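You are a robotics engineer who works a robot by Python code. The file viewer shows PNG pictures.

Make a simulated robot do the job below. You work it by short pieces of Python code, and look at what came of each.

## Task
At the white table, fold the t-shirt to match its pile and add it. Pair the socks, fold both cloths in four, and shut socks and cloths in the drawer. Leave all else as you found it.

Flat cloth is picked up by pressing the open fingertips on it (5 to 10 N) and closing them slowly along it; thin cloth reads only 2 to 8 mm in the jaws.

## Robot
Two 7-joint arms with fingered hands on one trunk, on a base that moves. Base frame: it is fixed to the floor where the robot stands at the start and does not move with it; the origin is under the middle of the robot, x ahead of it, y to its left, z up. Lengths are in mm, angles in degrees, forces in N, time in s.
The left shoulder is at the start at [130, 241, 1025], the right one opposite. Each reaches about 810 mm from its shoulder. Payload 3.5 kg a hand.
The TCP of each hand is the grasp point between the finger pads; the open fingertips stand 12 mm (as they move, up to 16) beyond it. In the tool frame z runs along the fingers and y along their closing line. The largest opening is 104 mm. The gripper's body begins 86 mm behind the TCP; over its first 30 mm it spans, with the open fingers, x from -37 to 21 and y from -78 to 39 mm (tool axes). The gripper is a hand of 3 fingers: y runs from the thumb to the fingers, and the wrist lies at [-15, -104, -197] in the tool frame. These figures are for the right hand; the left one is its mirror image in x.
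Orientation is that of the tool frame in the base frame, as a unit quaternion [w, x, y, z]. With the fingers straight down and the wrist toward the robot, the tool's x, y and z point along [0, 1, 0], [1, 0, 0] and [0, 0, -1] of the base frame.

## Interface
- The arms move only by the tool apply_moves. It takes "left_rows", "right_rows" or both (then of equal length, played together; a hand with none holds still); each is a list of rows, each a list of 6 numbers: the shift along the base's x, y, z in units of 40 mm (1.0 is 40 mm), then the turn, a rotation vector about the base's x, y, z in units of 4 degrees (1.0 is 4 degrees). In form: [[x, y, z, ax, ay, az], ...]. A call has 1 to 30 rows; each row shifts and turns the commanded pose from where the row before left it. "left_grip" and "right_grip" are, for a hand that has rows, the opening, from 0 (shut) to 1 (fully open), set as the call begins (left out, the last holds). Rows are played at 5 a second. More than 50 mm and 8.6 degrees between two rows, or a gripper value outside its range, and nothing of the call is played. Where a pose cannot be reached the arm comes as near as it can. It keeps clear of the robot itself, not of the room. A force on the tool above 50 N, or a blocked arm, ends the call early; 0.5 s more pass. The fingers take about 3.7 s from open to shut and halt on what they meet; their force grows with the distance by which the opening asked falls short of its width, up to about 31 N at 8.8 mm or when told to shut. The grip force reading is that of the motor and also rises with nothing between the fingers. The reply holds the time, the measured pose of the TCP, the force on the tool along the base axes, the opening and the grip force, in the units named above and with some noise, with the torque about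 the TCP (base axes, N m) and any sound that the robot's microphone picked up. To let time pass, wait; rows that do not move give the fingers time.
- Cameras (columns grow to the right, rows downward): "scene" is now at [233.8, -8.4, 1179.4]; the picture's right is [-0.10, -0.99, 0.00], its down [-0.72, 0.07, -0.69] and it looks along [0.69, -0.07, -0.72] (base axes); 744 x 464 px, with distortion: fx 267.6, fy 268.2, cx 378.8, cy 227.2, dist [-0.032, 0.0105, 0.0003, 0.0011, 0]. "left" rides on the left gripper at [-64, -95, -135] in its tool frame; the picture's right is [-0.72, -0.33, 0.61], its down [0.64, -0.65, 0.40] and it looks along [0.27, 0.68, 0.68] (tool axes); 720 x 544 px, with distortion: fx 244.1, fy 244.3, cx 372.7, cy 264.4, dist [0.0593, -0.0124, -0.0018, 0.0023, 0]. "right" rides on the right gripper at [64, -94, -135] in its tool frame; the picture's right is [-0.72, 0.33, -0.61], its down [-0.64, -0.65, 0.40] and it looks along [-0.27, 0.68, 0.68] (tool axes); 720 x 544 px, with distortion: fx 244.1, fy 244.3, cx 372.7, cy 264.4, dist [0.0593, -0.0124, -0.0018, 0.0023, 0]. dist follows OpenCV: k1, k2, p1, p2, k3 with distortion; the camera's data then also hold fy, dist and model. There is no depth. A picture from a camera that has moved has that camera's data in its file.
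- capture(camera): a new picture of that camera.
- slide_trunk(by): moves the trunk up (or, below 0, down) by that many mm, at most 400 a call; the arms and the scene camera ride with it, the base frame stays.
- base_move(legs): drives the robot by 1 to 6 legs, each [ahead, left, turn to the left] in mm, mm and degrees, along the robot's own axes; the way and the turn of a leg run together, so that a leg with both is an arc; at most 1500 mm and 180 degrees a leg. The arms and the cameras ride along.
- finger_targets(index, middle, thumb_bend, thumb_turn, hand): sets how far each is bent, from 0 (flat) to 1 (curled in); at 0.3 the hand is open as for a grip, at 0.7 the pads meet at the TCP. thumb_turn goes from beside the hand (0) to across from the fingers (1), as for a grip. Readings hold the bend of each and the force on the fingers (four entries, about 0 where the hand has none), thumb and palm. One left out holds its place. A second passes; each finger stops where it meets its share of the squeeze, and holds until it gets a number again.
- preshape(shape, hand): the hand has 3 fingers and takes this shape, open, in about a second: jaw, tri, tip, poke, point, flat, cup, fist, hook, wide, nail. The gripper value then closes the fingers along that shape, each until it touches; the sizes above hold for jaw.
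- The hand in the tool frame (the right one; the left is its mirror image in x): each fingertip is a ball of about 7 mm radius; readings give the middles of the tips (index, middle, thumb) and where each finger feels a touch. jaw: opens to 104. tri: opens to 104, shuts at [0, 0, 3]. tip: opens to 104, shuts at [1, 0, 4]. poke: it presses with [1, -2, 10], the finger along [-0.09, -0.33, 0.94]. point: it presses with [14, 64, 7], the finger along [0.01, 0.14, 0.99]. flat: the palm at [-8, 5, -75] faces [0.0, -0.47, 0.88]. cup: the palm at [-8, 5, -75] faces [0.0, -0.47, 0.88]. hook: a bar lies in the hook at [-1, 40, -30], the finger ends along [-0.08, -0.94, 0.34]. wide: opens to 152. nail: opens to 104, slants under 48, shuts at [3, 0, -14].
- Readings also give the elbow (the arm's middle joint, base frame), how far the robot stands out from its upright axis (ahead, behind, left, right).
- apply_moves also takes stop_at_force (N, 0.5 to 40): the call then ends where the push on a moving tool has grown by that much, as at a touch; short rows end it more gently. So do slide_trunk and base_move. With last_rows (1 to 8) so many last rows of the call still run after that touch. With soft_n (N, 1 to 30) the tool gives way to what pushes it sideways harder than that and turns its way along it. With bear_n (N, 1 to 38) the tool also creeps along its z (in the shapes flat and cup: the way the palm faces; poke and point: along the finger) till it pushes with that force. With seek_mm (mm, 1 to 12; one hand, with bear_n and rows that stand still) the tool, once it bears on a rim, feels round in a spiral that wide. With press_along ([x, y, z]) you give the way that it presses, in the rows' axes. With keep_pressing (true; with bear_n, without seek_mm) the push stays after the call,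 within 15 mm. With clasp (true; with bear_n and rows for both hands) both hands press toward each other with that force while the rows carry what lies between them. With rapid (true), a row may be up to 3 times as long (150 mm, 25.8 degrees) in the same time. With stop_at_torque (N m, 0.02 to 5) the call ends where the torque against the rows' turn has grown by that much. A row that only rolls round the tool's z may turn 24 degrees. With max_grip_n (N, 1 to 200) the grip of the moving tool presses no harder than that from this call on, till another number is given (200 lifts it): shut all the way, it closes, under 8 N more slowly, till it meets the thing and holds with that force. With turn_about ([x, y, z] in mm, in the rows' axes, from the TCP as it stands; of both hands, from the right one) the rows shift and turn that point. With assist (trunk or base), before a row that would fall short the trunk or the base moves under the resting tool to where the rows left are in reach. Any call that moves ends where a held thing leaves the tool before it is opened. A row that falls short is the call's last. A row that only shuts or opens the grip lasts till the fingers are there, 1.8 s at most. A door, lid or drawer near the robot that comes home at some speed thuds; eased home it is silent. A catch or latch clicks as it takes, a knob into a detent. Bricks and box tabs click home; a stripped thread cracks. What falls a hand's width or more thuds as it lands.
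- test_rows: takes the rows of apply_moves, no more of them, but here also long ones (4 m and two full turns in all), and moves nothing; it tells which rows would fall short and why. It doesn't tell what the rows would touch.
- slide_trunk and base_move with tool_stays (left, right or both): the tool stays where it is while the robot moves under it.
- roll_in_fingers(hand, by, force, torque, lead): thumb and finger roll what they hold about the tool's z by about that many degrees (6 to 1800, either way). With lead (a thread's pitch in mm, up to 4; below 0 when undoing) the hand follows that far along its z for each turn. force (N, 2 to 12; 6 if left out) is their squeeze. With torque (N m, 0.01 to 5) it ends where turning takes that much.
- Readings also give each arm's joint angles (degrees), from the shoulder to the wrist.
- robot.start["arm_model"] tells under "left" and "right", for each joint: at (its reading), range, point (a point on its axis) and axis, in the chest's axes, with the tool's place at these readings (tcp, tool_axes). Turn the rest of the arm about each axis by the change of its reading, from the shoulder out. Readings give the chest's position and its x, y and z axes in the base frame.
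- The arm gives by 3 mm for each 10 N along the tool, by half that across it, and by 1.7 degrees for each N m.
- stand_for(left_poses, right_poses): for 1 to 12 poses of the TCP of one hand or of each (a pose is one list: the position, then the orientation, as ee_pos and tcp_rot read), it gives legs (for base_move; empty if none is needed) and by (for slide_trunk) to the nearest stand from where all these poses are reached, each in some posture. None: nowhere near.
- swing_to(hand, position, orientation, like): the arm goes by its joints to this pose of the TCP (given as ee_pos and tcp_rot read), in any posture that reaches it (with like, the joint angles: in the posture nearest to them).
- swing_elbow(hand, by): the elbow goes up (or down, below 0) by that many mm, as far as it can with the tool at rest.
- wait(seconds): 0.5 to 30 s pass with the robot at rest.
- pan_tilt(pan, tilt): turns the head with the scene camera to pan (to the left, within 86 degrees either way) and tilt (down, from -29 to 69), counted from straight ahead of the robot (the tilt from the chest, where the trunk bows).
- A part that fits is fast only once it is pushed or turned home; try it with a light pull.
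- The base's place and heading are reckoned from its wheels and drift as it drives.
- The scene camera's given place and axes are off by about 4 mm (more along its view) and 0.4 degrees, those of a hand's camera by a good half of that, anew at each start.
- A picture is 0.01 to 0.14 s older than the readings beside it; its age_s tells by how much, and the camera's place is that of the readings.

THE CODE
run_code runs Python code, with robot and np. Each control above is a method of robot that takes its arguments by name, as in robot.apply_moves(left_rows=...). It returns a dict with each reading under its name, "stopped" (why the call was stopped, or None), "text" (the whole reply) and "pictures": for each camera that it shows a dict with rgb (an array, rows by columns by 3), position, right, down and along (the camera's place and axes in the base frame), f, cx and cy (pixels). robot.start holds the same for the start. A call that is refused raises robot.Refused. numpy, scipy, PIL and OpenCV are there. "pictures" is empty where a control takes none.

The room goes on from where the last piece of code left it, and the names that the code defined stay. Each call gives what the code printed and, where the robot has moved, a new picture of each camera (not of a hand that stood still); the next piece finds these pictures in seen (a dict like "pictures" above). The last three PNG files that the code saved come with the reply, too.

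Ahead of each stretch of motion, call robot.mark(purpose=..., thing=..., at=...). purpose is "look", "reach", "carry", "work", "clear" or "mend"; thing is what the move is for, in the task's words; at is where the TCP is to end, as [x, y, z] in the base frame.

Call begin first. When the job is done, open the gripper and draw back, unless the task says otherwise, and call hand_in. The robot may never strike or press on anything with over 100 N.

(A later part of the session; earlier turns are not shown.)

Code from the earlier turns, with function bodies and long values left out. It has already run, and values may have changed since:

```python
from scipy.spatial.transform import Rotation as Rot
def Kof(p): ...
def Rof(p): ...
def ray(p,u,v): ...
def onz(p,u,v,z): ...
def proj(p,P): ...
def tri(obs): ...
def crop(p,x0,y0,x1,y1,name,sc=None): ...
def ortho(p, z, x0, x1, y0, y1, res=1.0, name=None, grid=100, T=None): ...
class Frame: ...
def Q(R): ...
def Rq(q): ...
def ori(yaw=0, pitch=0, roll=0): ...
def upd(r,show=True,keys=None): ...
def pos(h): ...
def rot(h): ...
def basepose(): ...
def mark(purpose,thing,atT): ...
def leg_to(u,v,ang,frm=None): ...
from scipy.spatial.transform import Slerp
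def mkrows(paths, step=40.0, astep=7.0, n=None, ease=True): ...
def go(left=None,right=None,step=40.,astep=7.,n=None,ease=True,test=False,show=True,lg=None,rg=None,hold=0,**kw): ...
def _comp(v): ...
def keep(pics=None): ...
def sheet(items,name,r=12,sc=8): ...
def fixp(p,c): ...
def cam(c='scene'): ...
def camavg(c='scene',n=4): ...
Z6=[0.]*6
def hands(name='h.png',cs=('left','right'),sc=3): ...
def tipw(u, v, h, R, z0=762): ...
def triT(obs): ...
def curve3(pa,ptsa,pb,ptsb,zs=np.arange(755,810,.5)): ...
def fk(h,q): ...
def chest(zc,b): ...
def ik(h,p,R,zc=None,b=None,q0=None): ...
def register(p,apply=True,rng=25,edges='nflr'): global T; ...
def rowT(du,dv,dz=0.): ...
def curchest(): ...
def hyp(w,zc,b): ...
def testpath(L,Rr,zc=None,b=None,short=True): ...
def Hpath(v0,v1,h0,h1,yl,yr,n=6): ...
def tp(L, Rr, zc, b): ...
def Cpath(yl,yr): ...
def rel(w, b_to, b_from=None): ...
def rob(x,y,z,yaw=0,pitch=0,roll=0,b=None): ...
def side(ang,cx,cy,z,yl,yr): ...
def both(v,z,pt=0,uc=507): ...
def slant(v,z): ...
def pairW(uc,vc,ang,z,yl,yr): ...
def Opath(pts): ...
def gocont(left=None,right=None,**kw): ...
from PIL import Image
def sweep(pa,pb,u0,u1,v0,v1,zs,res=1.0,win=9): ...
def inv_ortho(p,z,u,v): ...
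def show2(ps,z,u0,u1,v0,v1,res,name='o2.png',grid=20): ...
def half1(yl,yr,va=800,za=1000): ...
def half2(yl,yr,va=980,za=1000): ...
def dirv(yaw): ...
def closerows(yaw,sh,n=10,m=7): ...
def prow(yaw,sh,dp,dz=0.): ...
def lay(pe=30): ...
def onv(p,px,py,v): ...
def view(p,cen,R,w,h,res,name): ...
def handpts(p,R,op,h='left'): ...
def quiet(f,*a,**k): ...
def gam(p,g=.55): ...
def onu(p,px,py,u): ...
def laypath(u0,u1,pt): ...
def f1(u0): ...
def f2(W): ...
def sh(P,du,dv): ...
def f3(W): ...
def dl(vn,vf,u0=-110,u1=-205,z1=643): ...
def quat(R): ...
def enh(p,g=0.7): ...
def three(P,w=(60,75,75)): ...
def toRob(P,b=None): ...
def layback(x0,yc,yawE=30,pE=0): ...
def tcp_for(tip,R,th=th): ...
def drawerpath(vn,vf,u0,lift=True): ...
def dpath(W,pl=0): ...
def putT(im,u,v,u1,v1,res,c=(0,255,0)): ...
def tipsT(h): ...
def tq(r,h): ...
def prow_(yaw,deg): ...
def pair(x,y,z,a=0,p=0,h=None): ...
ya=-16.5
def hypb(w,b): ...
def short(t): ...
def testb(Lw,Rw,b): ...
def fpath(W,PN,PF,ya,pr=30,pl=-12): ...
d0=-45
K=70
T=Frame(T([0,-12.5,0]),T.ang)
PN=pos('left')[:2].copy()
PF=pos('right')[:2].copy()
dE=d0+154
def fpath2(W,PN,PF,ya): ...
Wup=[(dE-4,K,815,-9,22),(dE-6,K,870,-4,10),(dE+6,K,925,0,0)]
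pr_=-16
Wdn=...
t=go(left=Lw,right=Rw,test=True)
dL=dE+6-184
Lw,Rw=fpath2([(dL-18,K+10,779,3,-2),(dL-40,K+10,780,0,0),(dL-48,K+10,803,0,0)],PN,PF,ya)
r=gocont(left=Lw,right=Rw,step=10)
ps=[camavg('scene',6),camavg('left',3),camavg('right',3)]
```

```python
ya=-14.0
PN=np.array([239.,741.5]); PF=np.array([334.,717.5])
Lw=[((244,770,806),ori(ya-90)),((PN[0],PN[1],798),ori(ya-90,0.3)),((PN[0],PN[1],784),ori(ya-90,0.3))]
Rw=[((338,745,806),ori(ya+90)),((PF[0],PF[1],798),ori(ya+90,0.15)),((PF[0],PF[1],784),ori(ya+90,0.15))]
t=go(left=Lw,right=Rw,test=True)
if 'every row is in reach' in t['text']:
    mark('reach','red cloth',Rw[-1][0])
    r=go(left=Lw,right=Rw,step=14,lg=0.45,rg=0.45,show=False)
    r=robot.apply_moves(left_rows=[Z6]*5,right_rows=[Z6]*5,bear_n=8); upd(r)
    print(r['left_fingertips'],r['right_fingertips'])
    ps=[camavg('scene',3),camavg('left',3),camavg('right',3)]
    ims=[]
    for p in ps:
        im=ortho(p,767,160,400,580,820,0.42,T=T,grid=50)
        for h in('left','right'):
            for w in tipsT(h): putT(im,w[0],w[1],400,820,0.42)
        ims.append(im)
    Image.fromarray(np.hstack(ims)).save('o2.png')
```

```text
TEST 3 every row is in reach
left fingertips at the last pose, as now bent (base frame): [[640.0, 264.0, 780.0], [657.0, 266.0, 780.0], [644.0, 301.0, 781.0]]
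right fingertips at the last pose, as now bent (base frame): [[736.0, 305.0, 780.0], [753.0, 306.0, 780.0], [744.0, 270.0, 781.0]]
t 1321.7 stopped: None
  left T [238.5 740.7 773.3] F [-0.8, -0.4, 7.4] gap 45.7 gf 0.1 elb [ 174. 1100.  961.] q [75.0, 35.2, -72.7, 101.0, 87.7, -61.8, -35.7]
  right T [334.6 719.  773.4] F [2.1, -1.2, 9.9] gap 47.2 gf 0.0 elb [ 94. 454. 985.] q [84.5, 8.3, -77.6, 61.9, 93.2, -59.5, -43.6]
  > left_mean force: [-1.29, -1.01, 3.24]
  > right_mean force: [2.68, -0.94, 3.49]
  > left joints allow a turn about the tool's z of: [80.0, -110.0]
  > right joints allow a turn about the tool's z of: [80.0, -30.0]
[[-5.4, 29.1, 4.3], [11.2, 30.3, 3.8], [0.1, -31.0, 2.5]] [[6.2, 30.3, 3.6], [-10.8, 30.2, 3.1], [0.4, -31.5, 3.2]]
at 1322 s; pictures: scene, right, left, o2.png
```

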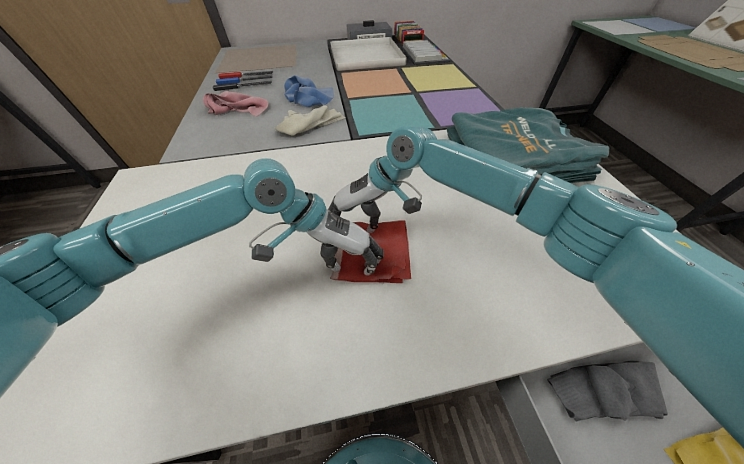

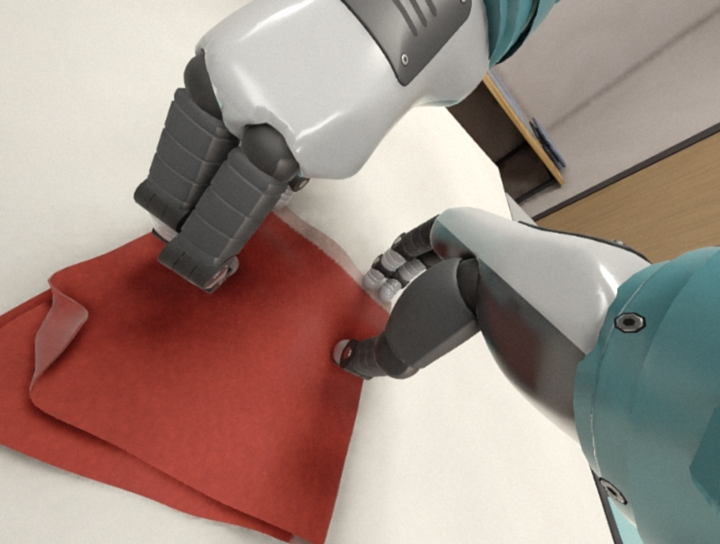

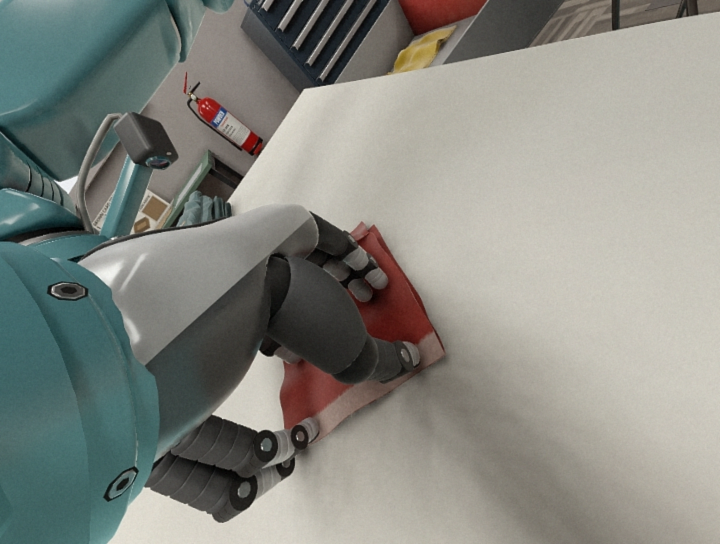

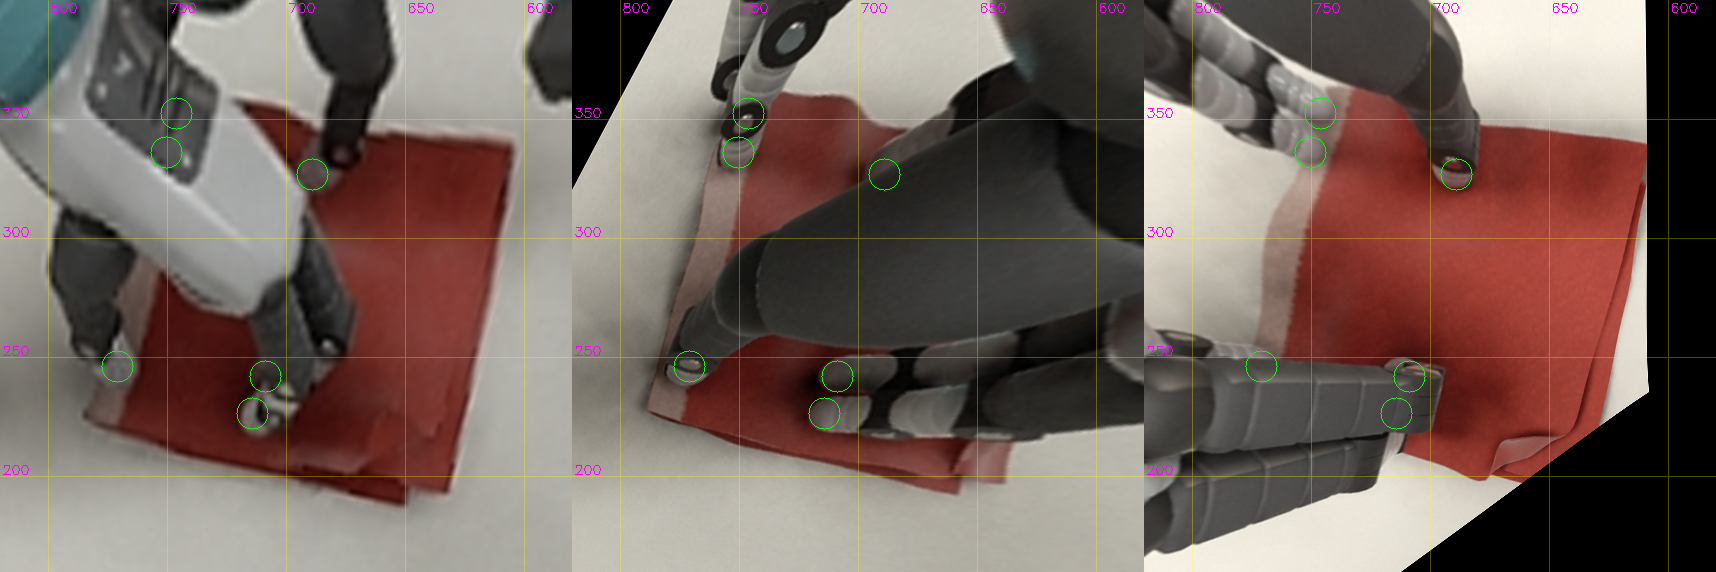

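```python
mark('work','red cloth',(331,705,773))
r=robot.apply_moves(left_rows=closerows(ya-90,13,11,7),right_rows=closerows(ya+90,-13,11,7),left_grip=0,right_grip=0,bear_n=8,max_grip_n=20); upd(r)
print(r['left_fingertips'],r['right_fingertips'])
ps=[camavg('scene',3),camavg('left',3),camavg('right',3)]
show2(ps,767,160,400,580,820,0.42,'o2.png',grid=50)
hands('h.png')
```

```text
t 1324.6 stopped: None
  left T [236.1 727.3 773.9] F [0.2, -1.9, 7.1] gap 4.7 gf 19.7 elb [ 177. 1089.  959.] q [75.4, 32.9, -73.1, 100.3, 86.2, -61.9, -33.8]
  right T [330.2 706.4 773.7] F [3.2, -0.3, 7.9] gap 2.5 gf 20.2 elb [ 90. 442. 984.] q [84.1, 10.8, -77.2, 64.5, 93.2, -60.0, -43.3]
  > left_mean force: [-0.2, -2.42, 8.01]
  > right_mean force: [2.05, 0.92, 7.8]
  > left joints allow a turn about the tool's z of: [80.0, -110.0]
  > right joints allow a turn about the tool's z of: [80.0, -30.0]
[[-7.1, 4.6, 4.4], [10.6, 6.7, 3.2], [1.5, -12.2, 1.8]] [[4.6, 4.1, 4.2], [-11.3, 5.8, 2.7], [-0.4, -10.9, 3.2]]
at 1325 s; pictures: scene, right, left, o2.png, h.png
```

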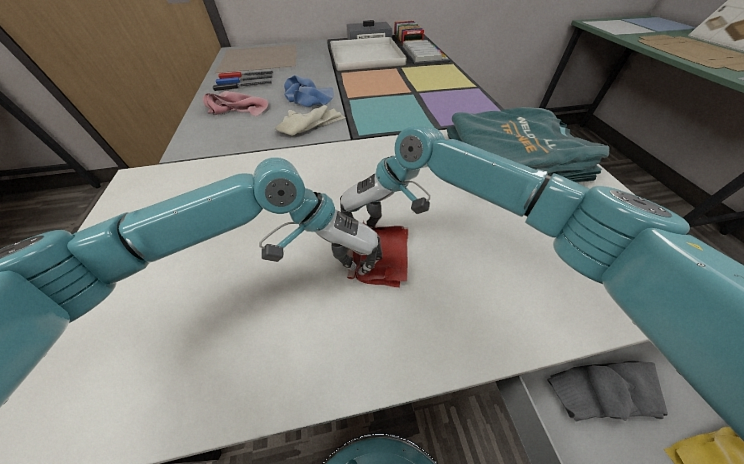

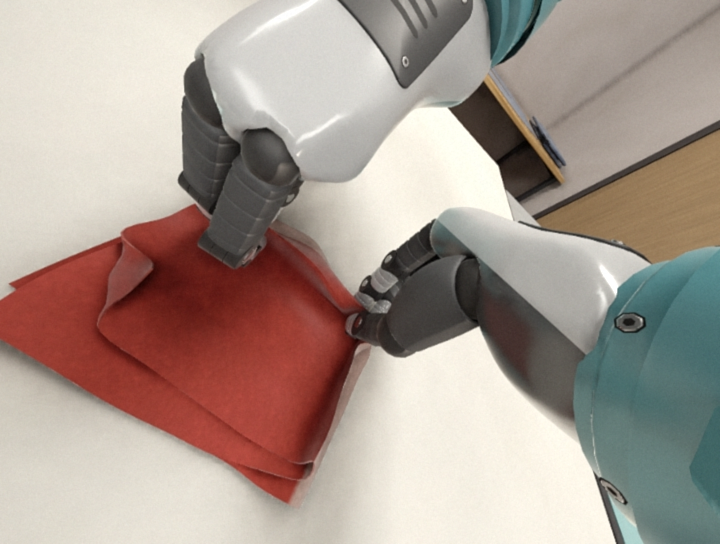

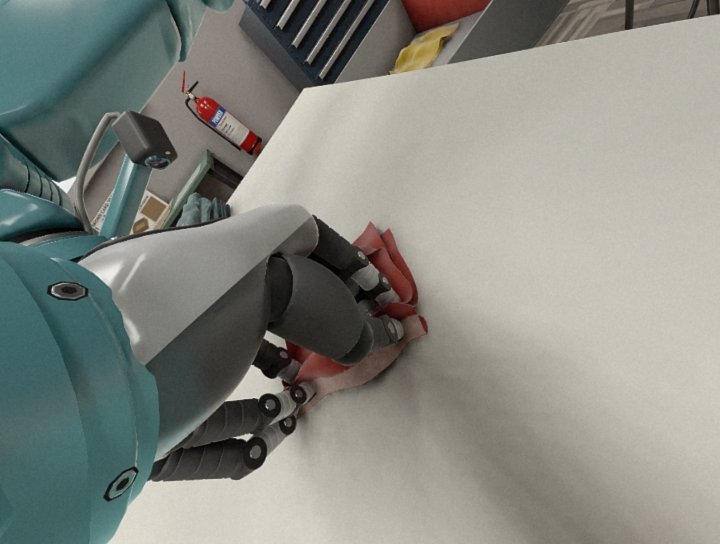

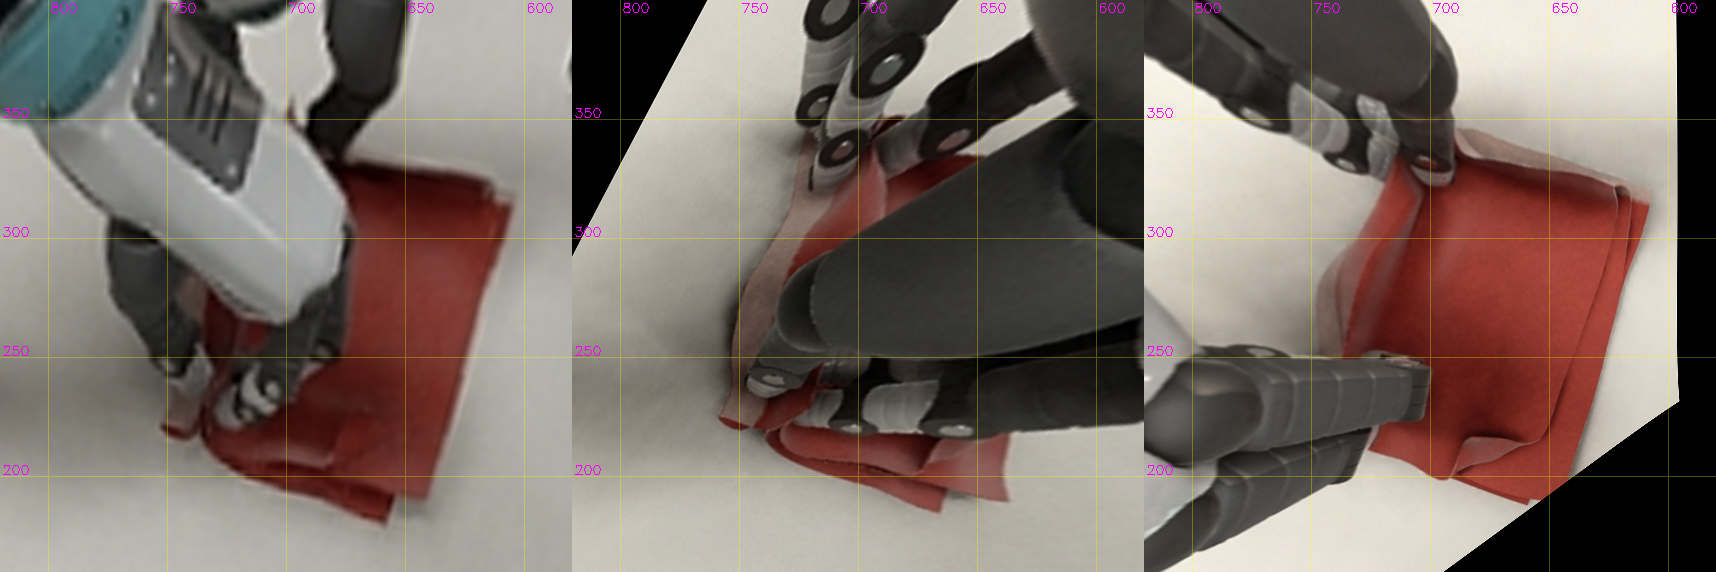

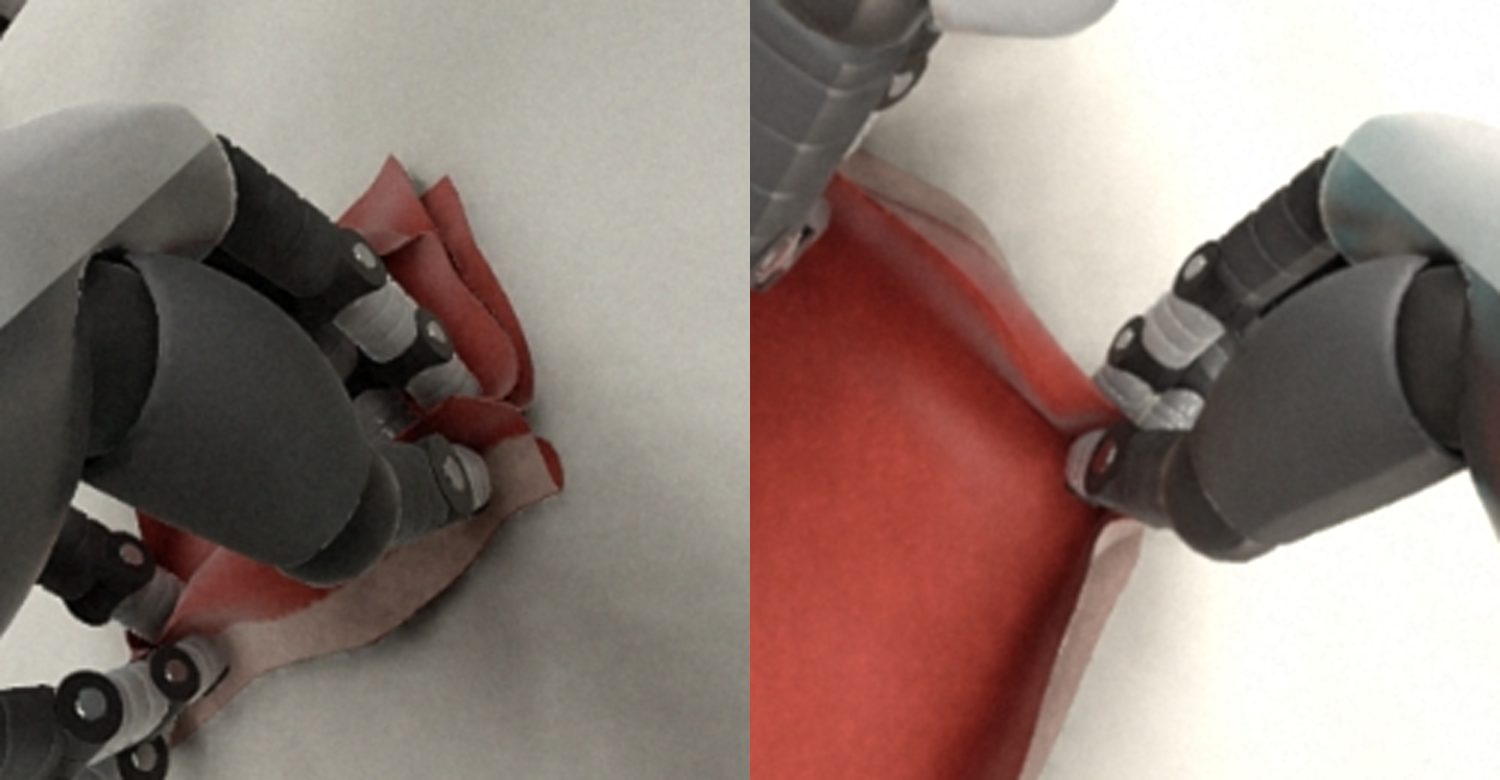

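```python
PN=pos('left')[:2].copy(); PF=pos('right')[:2].copy()
Lw,Rw=fpath2([(3,0,795,0,0),(18,4,830,0,0),(45,15,868,0,0)],PN,PF,ya)
t=go(left=Lw,right=Rw,test=True)
if 'every row is in reach' in t['text']:
    mark('carry','red cloth',(-165,323,640))
    r=gocont(left=Lw,right=Rw,step=12)
    print(r['left_fingertips'],r['right_fingertips'])
    ps=[camavg('scene',3),camavg('left',2),camavg('right',2)]
    three((pos('left')+pos('right'))/2-[0,0,45],(60,120,130))
```

```text
TEST 4 every row is in reach
left fingertips at the last pose, as now bent (base frame): [[627.0, 217.0, 861.0], [645.0, 217.0, 861.0], [635.0, 235.0, 862.0]]
right fingertips at the last pose, as now bent (base frame): [[725.0, 232.0, 859.0], [742.0, 235.0, 860.0], [731.0, 217.0, 860.0]]
t 1327.3 stopped: None
  left T [210.  688.9 864. ] F [-0.8, -1.3, -1.7] gap 0.0 gf 20.2 elb [ 200. 1054.  997.] q [84.9, 26.7, -69.8, 105.1, 88.0, -70.0, -19.4]
  right T [305.  665.  863.4] F [2.5, 0.2, -1.5] gap 1.4 gf 20.0 elb [  79.  387. 1024.] q [91.5, 21.4, -74.0, 80.3, 96.3, -67.9, -33.6]
  > left joints allow a turn about the tool's z of: [80.0, -180.0]
  > right joints allow a turn about the tool's z of: [80.0, -60.0]
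[[-10.6, -0.4, 3.6], [12.1, 5.3, 4.9], [2.7, -13.8, 2.8]] [[5.7, 3.8, 4.3], [-10.3, 4.7, 2.7], [0.9, -11.3, 3.0]]
at 1328 s; pictures: scene, right, left, l.png, r.png, s.png
```

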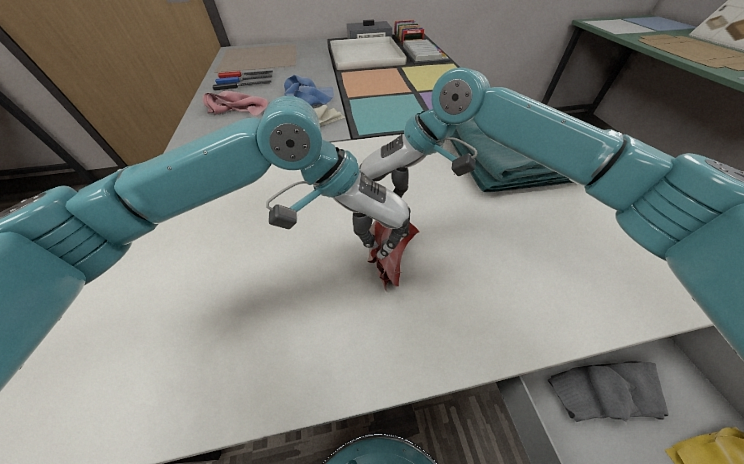

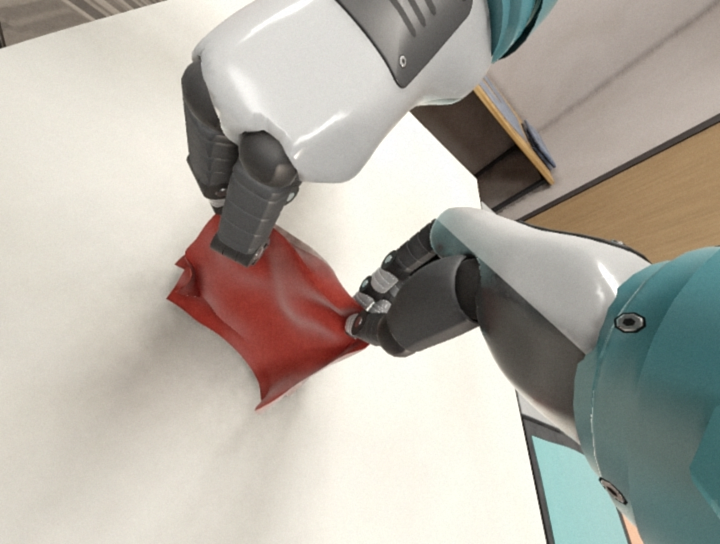

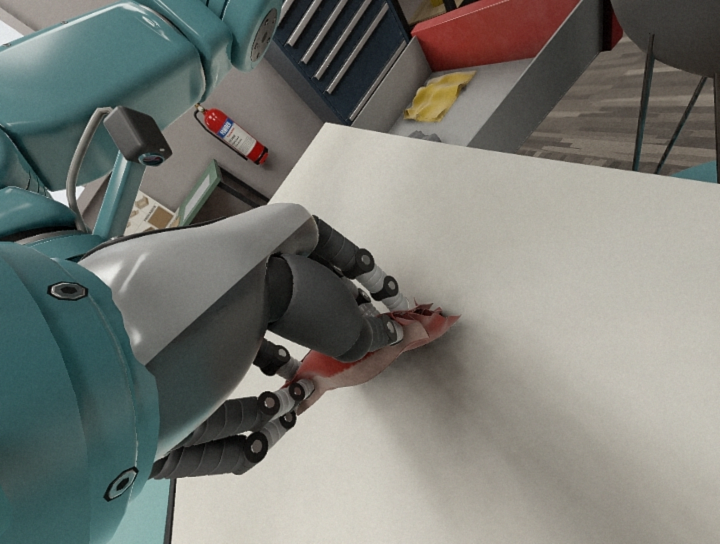

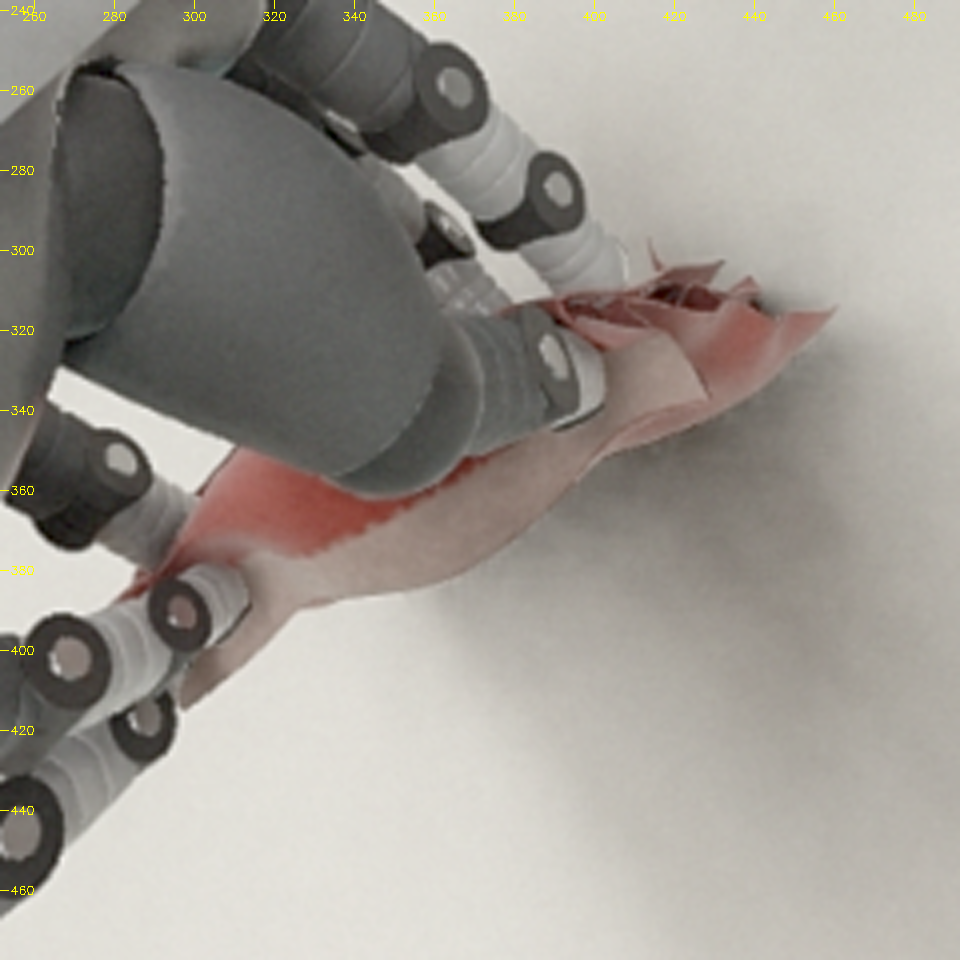

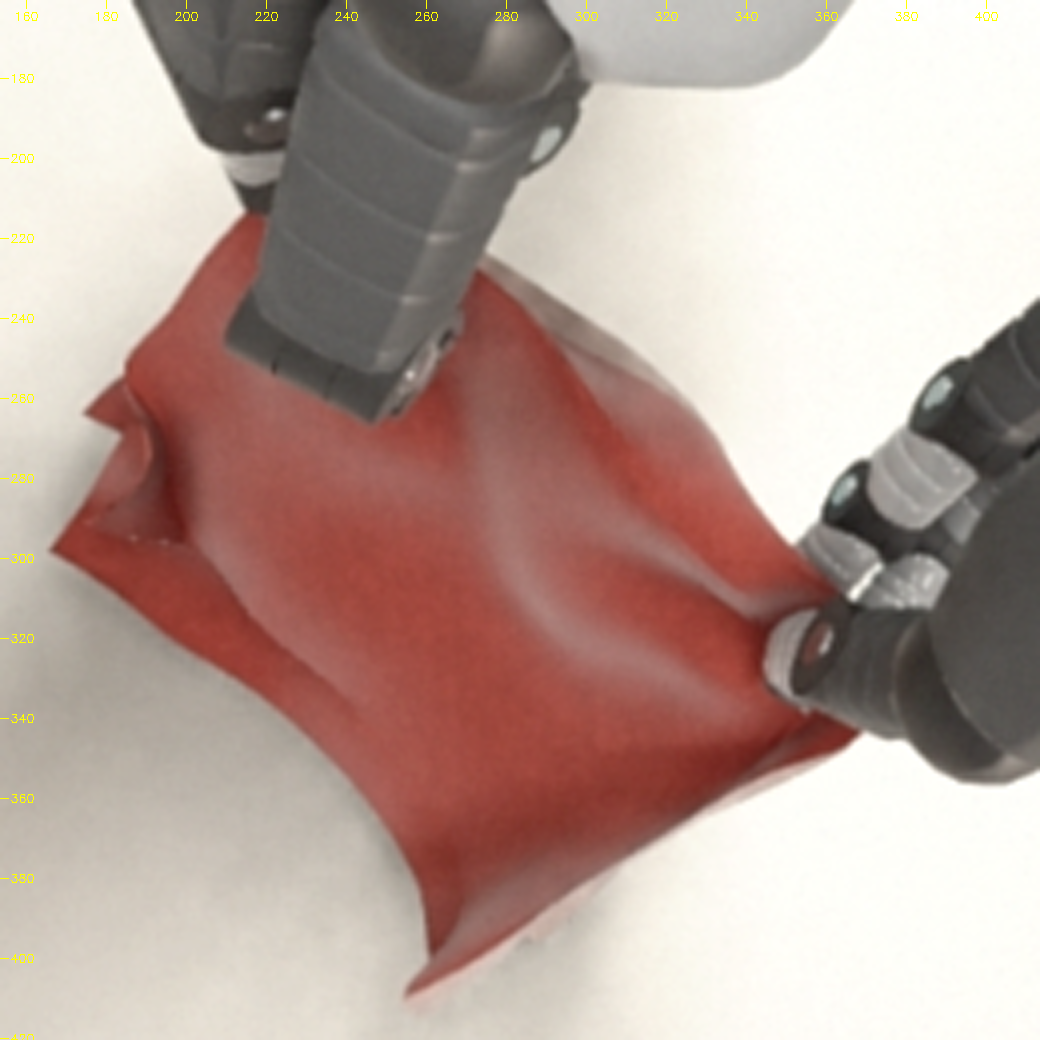

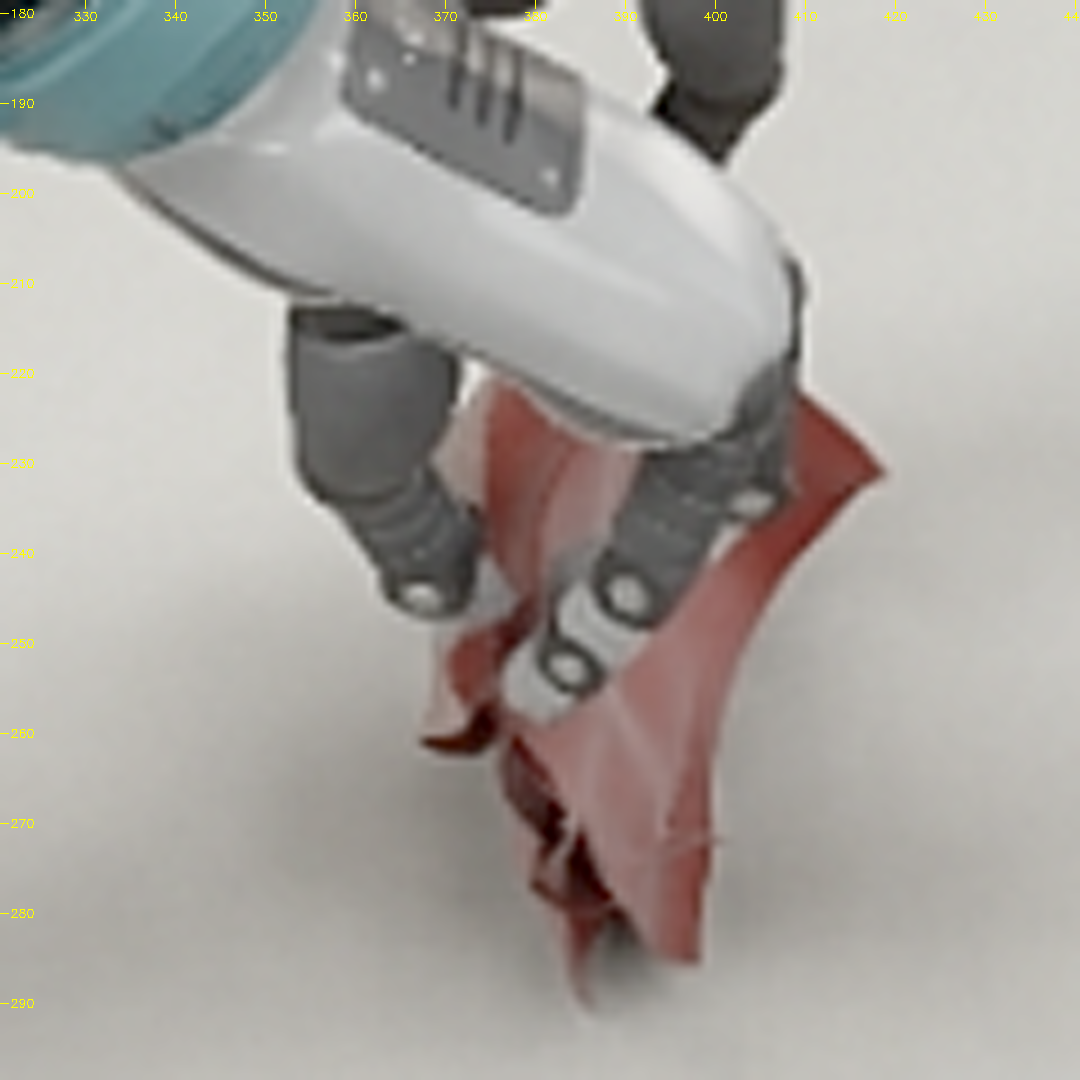

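```python
sep=np.linalg.norm(pos('left')-pos('right')); print(sep)
bD=(-258,783,-76); vn=420.; vf=vn-sep
def dp(W,pl=0,pr=0): return [((u,vn,z),ori(180,pl*s)) for u,z,s in W],[((u,vf,z),ori(0,pr*s)) for u,z,s in W]
WD=[(-225,890,0),(-255,810,0),(-264,745,0),(-250,722,0),(-225,712,0),(-197,688,.3),(-172,657,.7),(-158,640,1),(-158,634,1)]
for b in (bD,(-258,790,-76),(-258,800,-80)):
    Ld,Rd=dp(WD)
    print(b,testb(Ld,Rd,b))
Lh,Rh=dp(WD[:1]); print(hypb(Lh[0],bD)[0],hypb(Rh[0],bD)[0], leg_to(*bD))
```

```text
97.95636783793077
(-258, 783, -76) every row is in reach
(-258, 790, -76) every row is in reach
(-258, 800, -80) every row is in reach
[101.49360534 655.96567739 890.        ] [189.81170712 613.59395455 890.        ] [-13.48026633534878, -13.271323957570313, -64.37004978324643]
at 1328 s; pictures: scene
```

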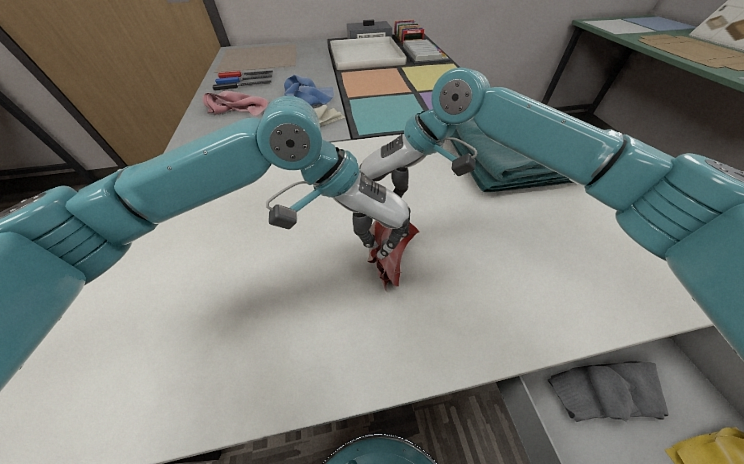

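```python
bD=(-258,792,-76)
Lh,Rh=dp([(-225,892,0)]); Lp_=hypb(Lh[0],bD); Rp_=hypb(Rh[0],bD)
Rm=lambda h,w,s: Slerp([0,1],Rot.from_matrix([rot(h),w[1]]))(s).as_matrix()
def via(h,w,s,z):
    p=pos(h)*(1-s)+np.array(w[0])*s; p[2]=z; return (p,Rm(h,w,s))
Lw=[via('left',Lp_,.3,886),Lp_]; Rw=[via('right',Rp_,.3,886),Rp_]
t=go(left=Lw,right=Rw,test=True)
if 'every row is in reach' in t['text']:
    r=gocont(left=Lw,right=Rw,step=20,show=False); print(r['stopped'],r['left_fingertips'],r['right_fingertips'])
    r=robot.base_move(legs=[leg_to(*bD)]); upd(r); print(basepose(),r['left_fingertips'],r['right_fingertips'])
    ps=[camavg('scene',4),camavg('left',2),camavg('right',2)]
    register(ps[0],apply=False)
```

```text
TEST 4 every row is in reach
left fingertips at the last pose, as now bent (base frame): [[538.0, 159.0, 889.0], [560.0, 151.0, 887.0], [554.0, 170.0, 889.0]]
right fingertips at the last pose, as now bent (base frame): [[640.0, 149.0, 888.0], [656.0, 147.0, 889.0], [643.0, 133.0, 889.0]]
None [[-10.6, -0.4, 3.6], [13.3, 4.0, 5.1], [2.7, -13.8, 2.8]] [[5.7, 3.8, 4.3], [-9.0, 5.2, 3.3], [-0.2, -11.5, 3.2]]
t 1332.9 stopped: None
  left T [-230.5  420.4  891.5] F [-2.2, -0.4, -1.5] gap 0.0 gf 20.5 elb [ 129.  481. 1009.] q [88.2, 17.3, -72.0, 114.0, 87.8, -71.9, -11.0]
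  right T [-232.   323.   891.1] F [0.5, -1.3, -1.5] gap 1.1 gf 19.6 elb [-604.  369. 1034.] q [90.1, 45.0, -71.5, 117.2, 89.2, -65.3, -6.8]
[-255.28087895  794.89301551  -76.82995022] [[-10.6, -0.4, 3.6], [13.3, 4.0, 5.1], [1.7, -13.6, 2.8]] [[6.0, 2.9, 2.8], [-9.0, 5.2, 3.3], [-1.9, -11.4, 3.1]]
reg [-1.01  1.89 -0.01] {'n': (18, 0.0), 'f': (1, 15.9), 'l': (0, 0.0), 'r': (2, -8.6)}
at 1334 s; pictures: scene, right, left
```

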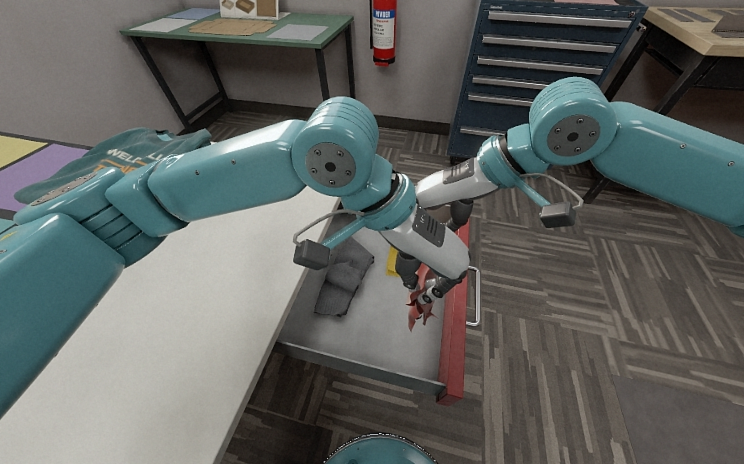

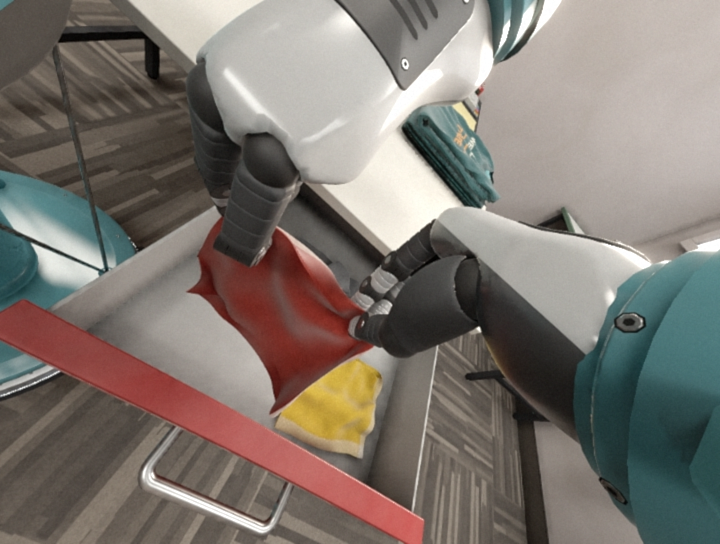

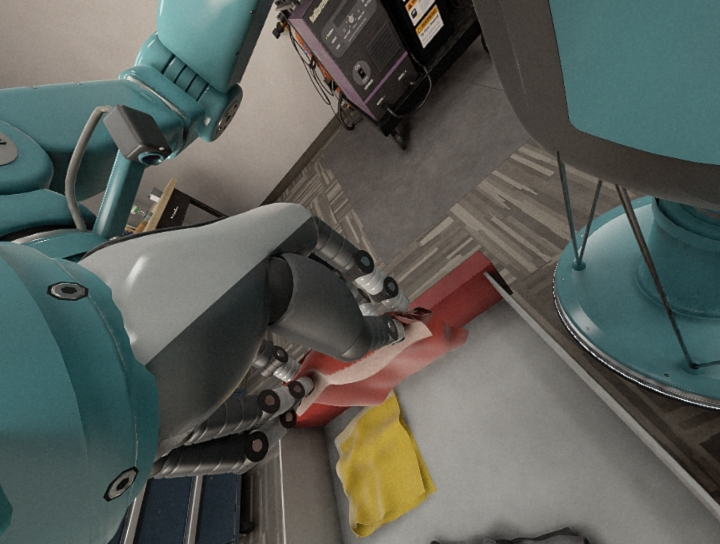

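```python
Image.fromarray(np.hstack([ortho(p,724,-400,60,40,560,0.85,T=T,grid=50) for p in ps])).save('o2.png')
Image.fromarray(np.hstack([ortho(p,626,-340,60,60,520,0.75,T=T,grid=50) for p in ps])).save('o.png')
ps[1]=camavg('left',2); ps[2]=camavg('right',2); ps[0]=camavg('scene',3)
three((pos('left')+pos('right'))/2-[0,0,45],(60,120,130))
import os; os.remove('l.png'); os.remove('r.png')
```

```text
at 1335 s; pictures: o2.png, o.png, s.png
```

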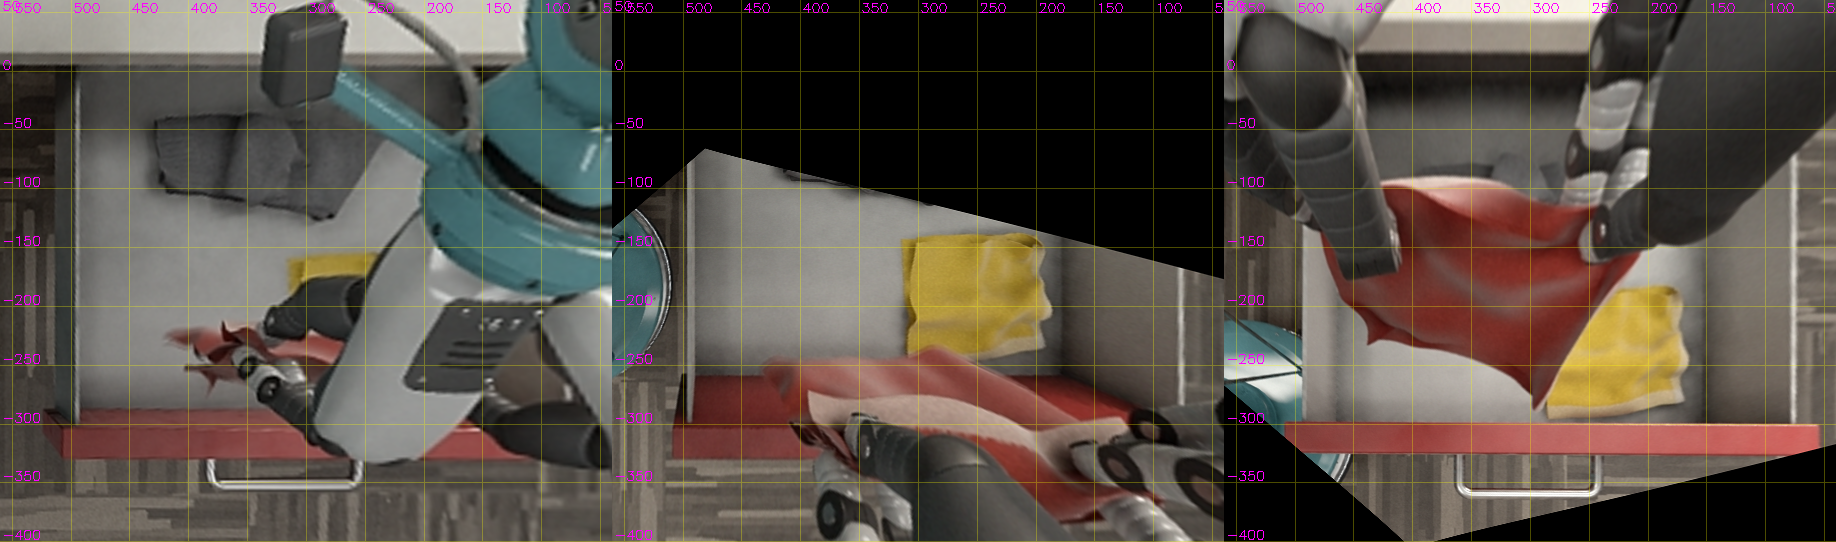

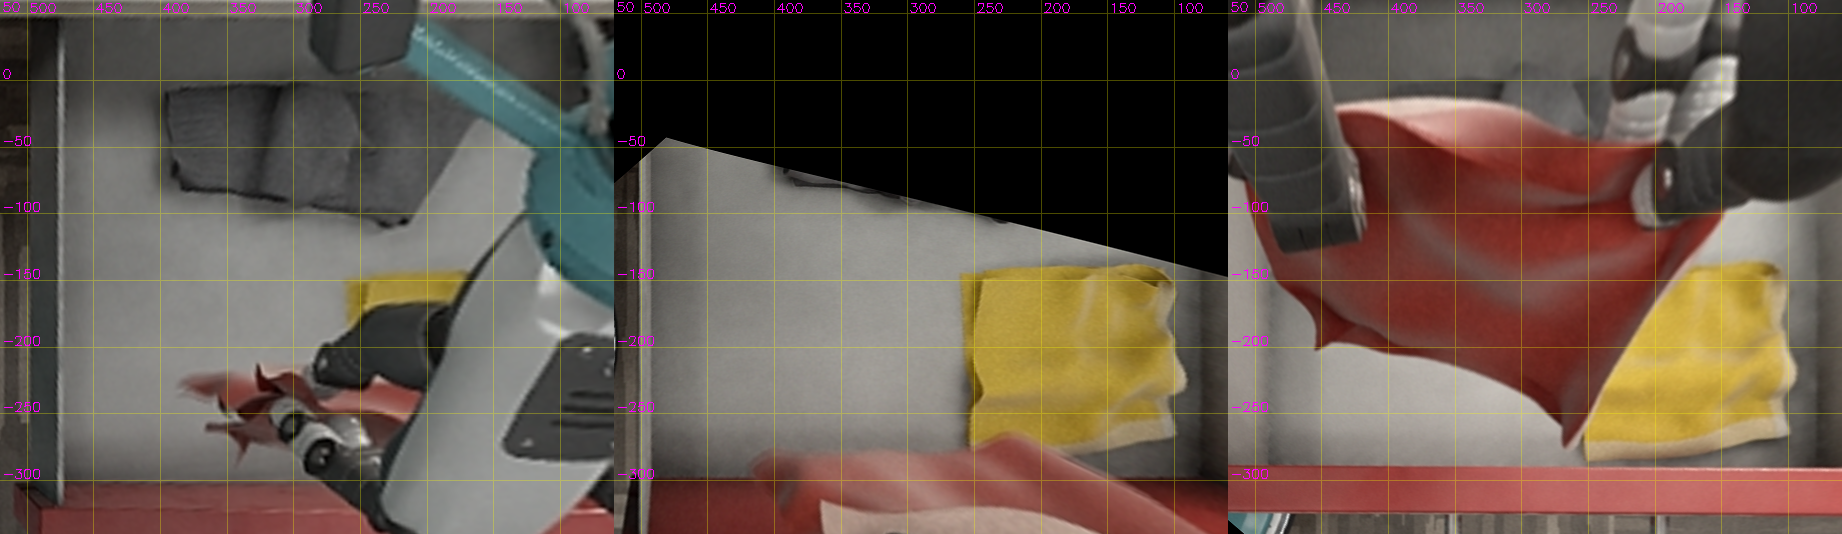

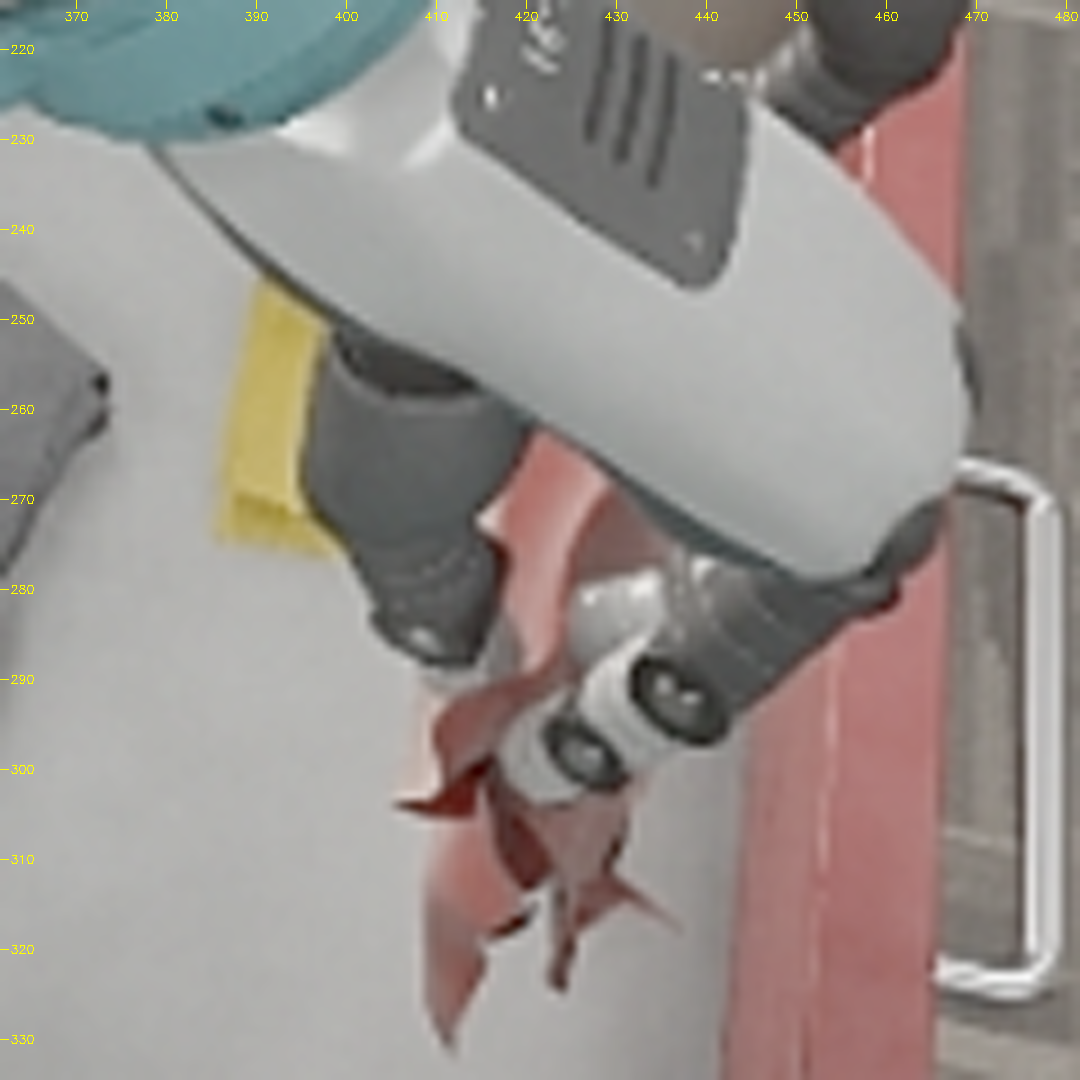

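```python
vn=421.; vf=vn-97.5
WD=[(-250,815,0),(-258,748,0),(-250,724,0),(-225,716,0),(-200,702,.1),(-178,678,.4),(-164,655,.8),(-158,641,1)]
Ld,Rd=dp(WD)
t=go(left=Ld,right=Rd,test=True)
if 'every row is in reach' in t['text']:
    mark('carry','red cloth',Rd[-1][0])
    r=gocont(left=Ld[:2],right=Rd[:2],step=22,show=False); print(r['stopped'],r['left_force'],r['right_force'])
    if not r['stopped']:
        r=gocont(left=Ld[2:],right=Rd[2:],step=12)
    print(r['left_fingertips'],r['right_fingertips'])
    ps=[camavg('scene',4),camavg('left',2),camavg('right',2)]
    show2(ps,628,-310,-70,250,500,0.42,'o2.png',grid=50)
```

```text
TEST 10 every row is in reach
left fingertips at the last pose, as now bent (base frame): [[358.0, -132.0, 638.0], [361.0, -156.0, 636.0], [375.0, -141.0, 639.0]]
right fingertips at the last pose, as now bent (base frame): [[392.0, -229.0, 638.0], [400.0, -243.0, 638.0], [381.0, -241.0, 638.0]]
None [-2.1, -0.3, -1.3] [0.9, -1.6, -1.3]
t 1341.6 stopped: None
  left T [-158.7  420.5  642.7] F [-2.3, -0.2, 3.7] gap 0.0 gf 19.6 elb [167. 563. 905.] q [64.6, 28.9, -86.9, 99.3, 76.4, -49.6, -40.8]
  right T [-157.9  323.3  641.1] F [0.5, -1.5, -0.3] gap 1.1 gf 19.9 elb [-520.  392.  908.] q [66.0, 26.2, -83.5, 88.7, 67.0, -43.0, -18.6]
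  > left joints allow a turn about the tool's z of: [80.0, -150.0]
  > right joints allow a turn about the tool's z of: [80.0, -90.0]
[[-10.6, -0.4, 3.6], [13.3, 4.0, 5.1], [1.7, -13.6, 2.8]] [[6.0, 2.9, 2.8], [-9.0, 5.2, 3.3], [-1.9, -11.4, 3.1]]
at 1342 s; pictures: scene, right, left, o2.png
```

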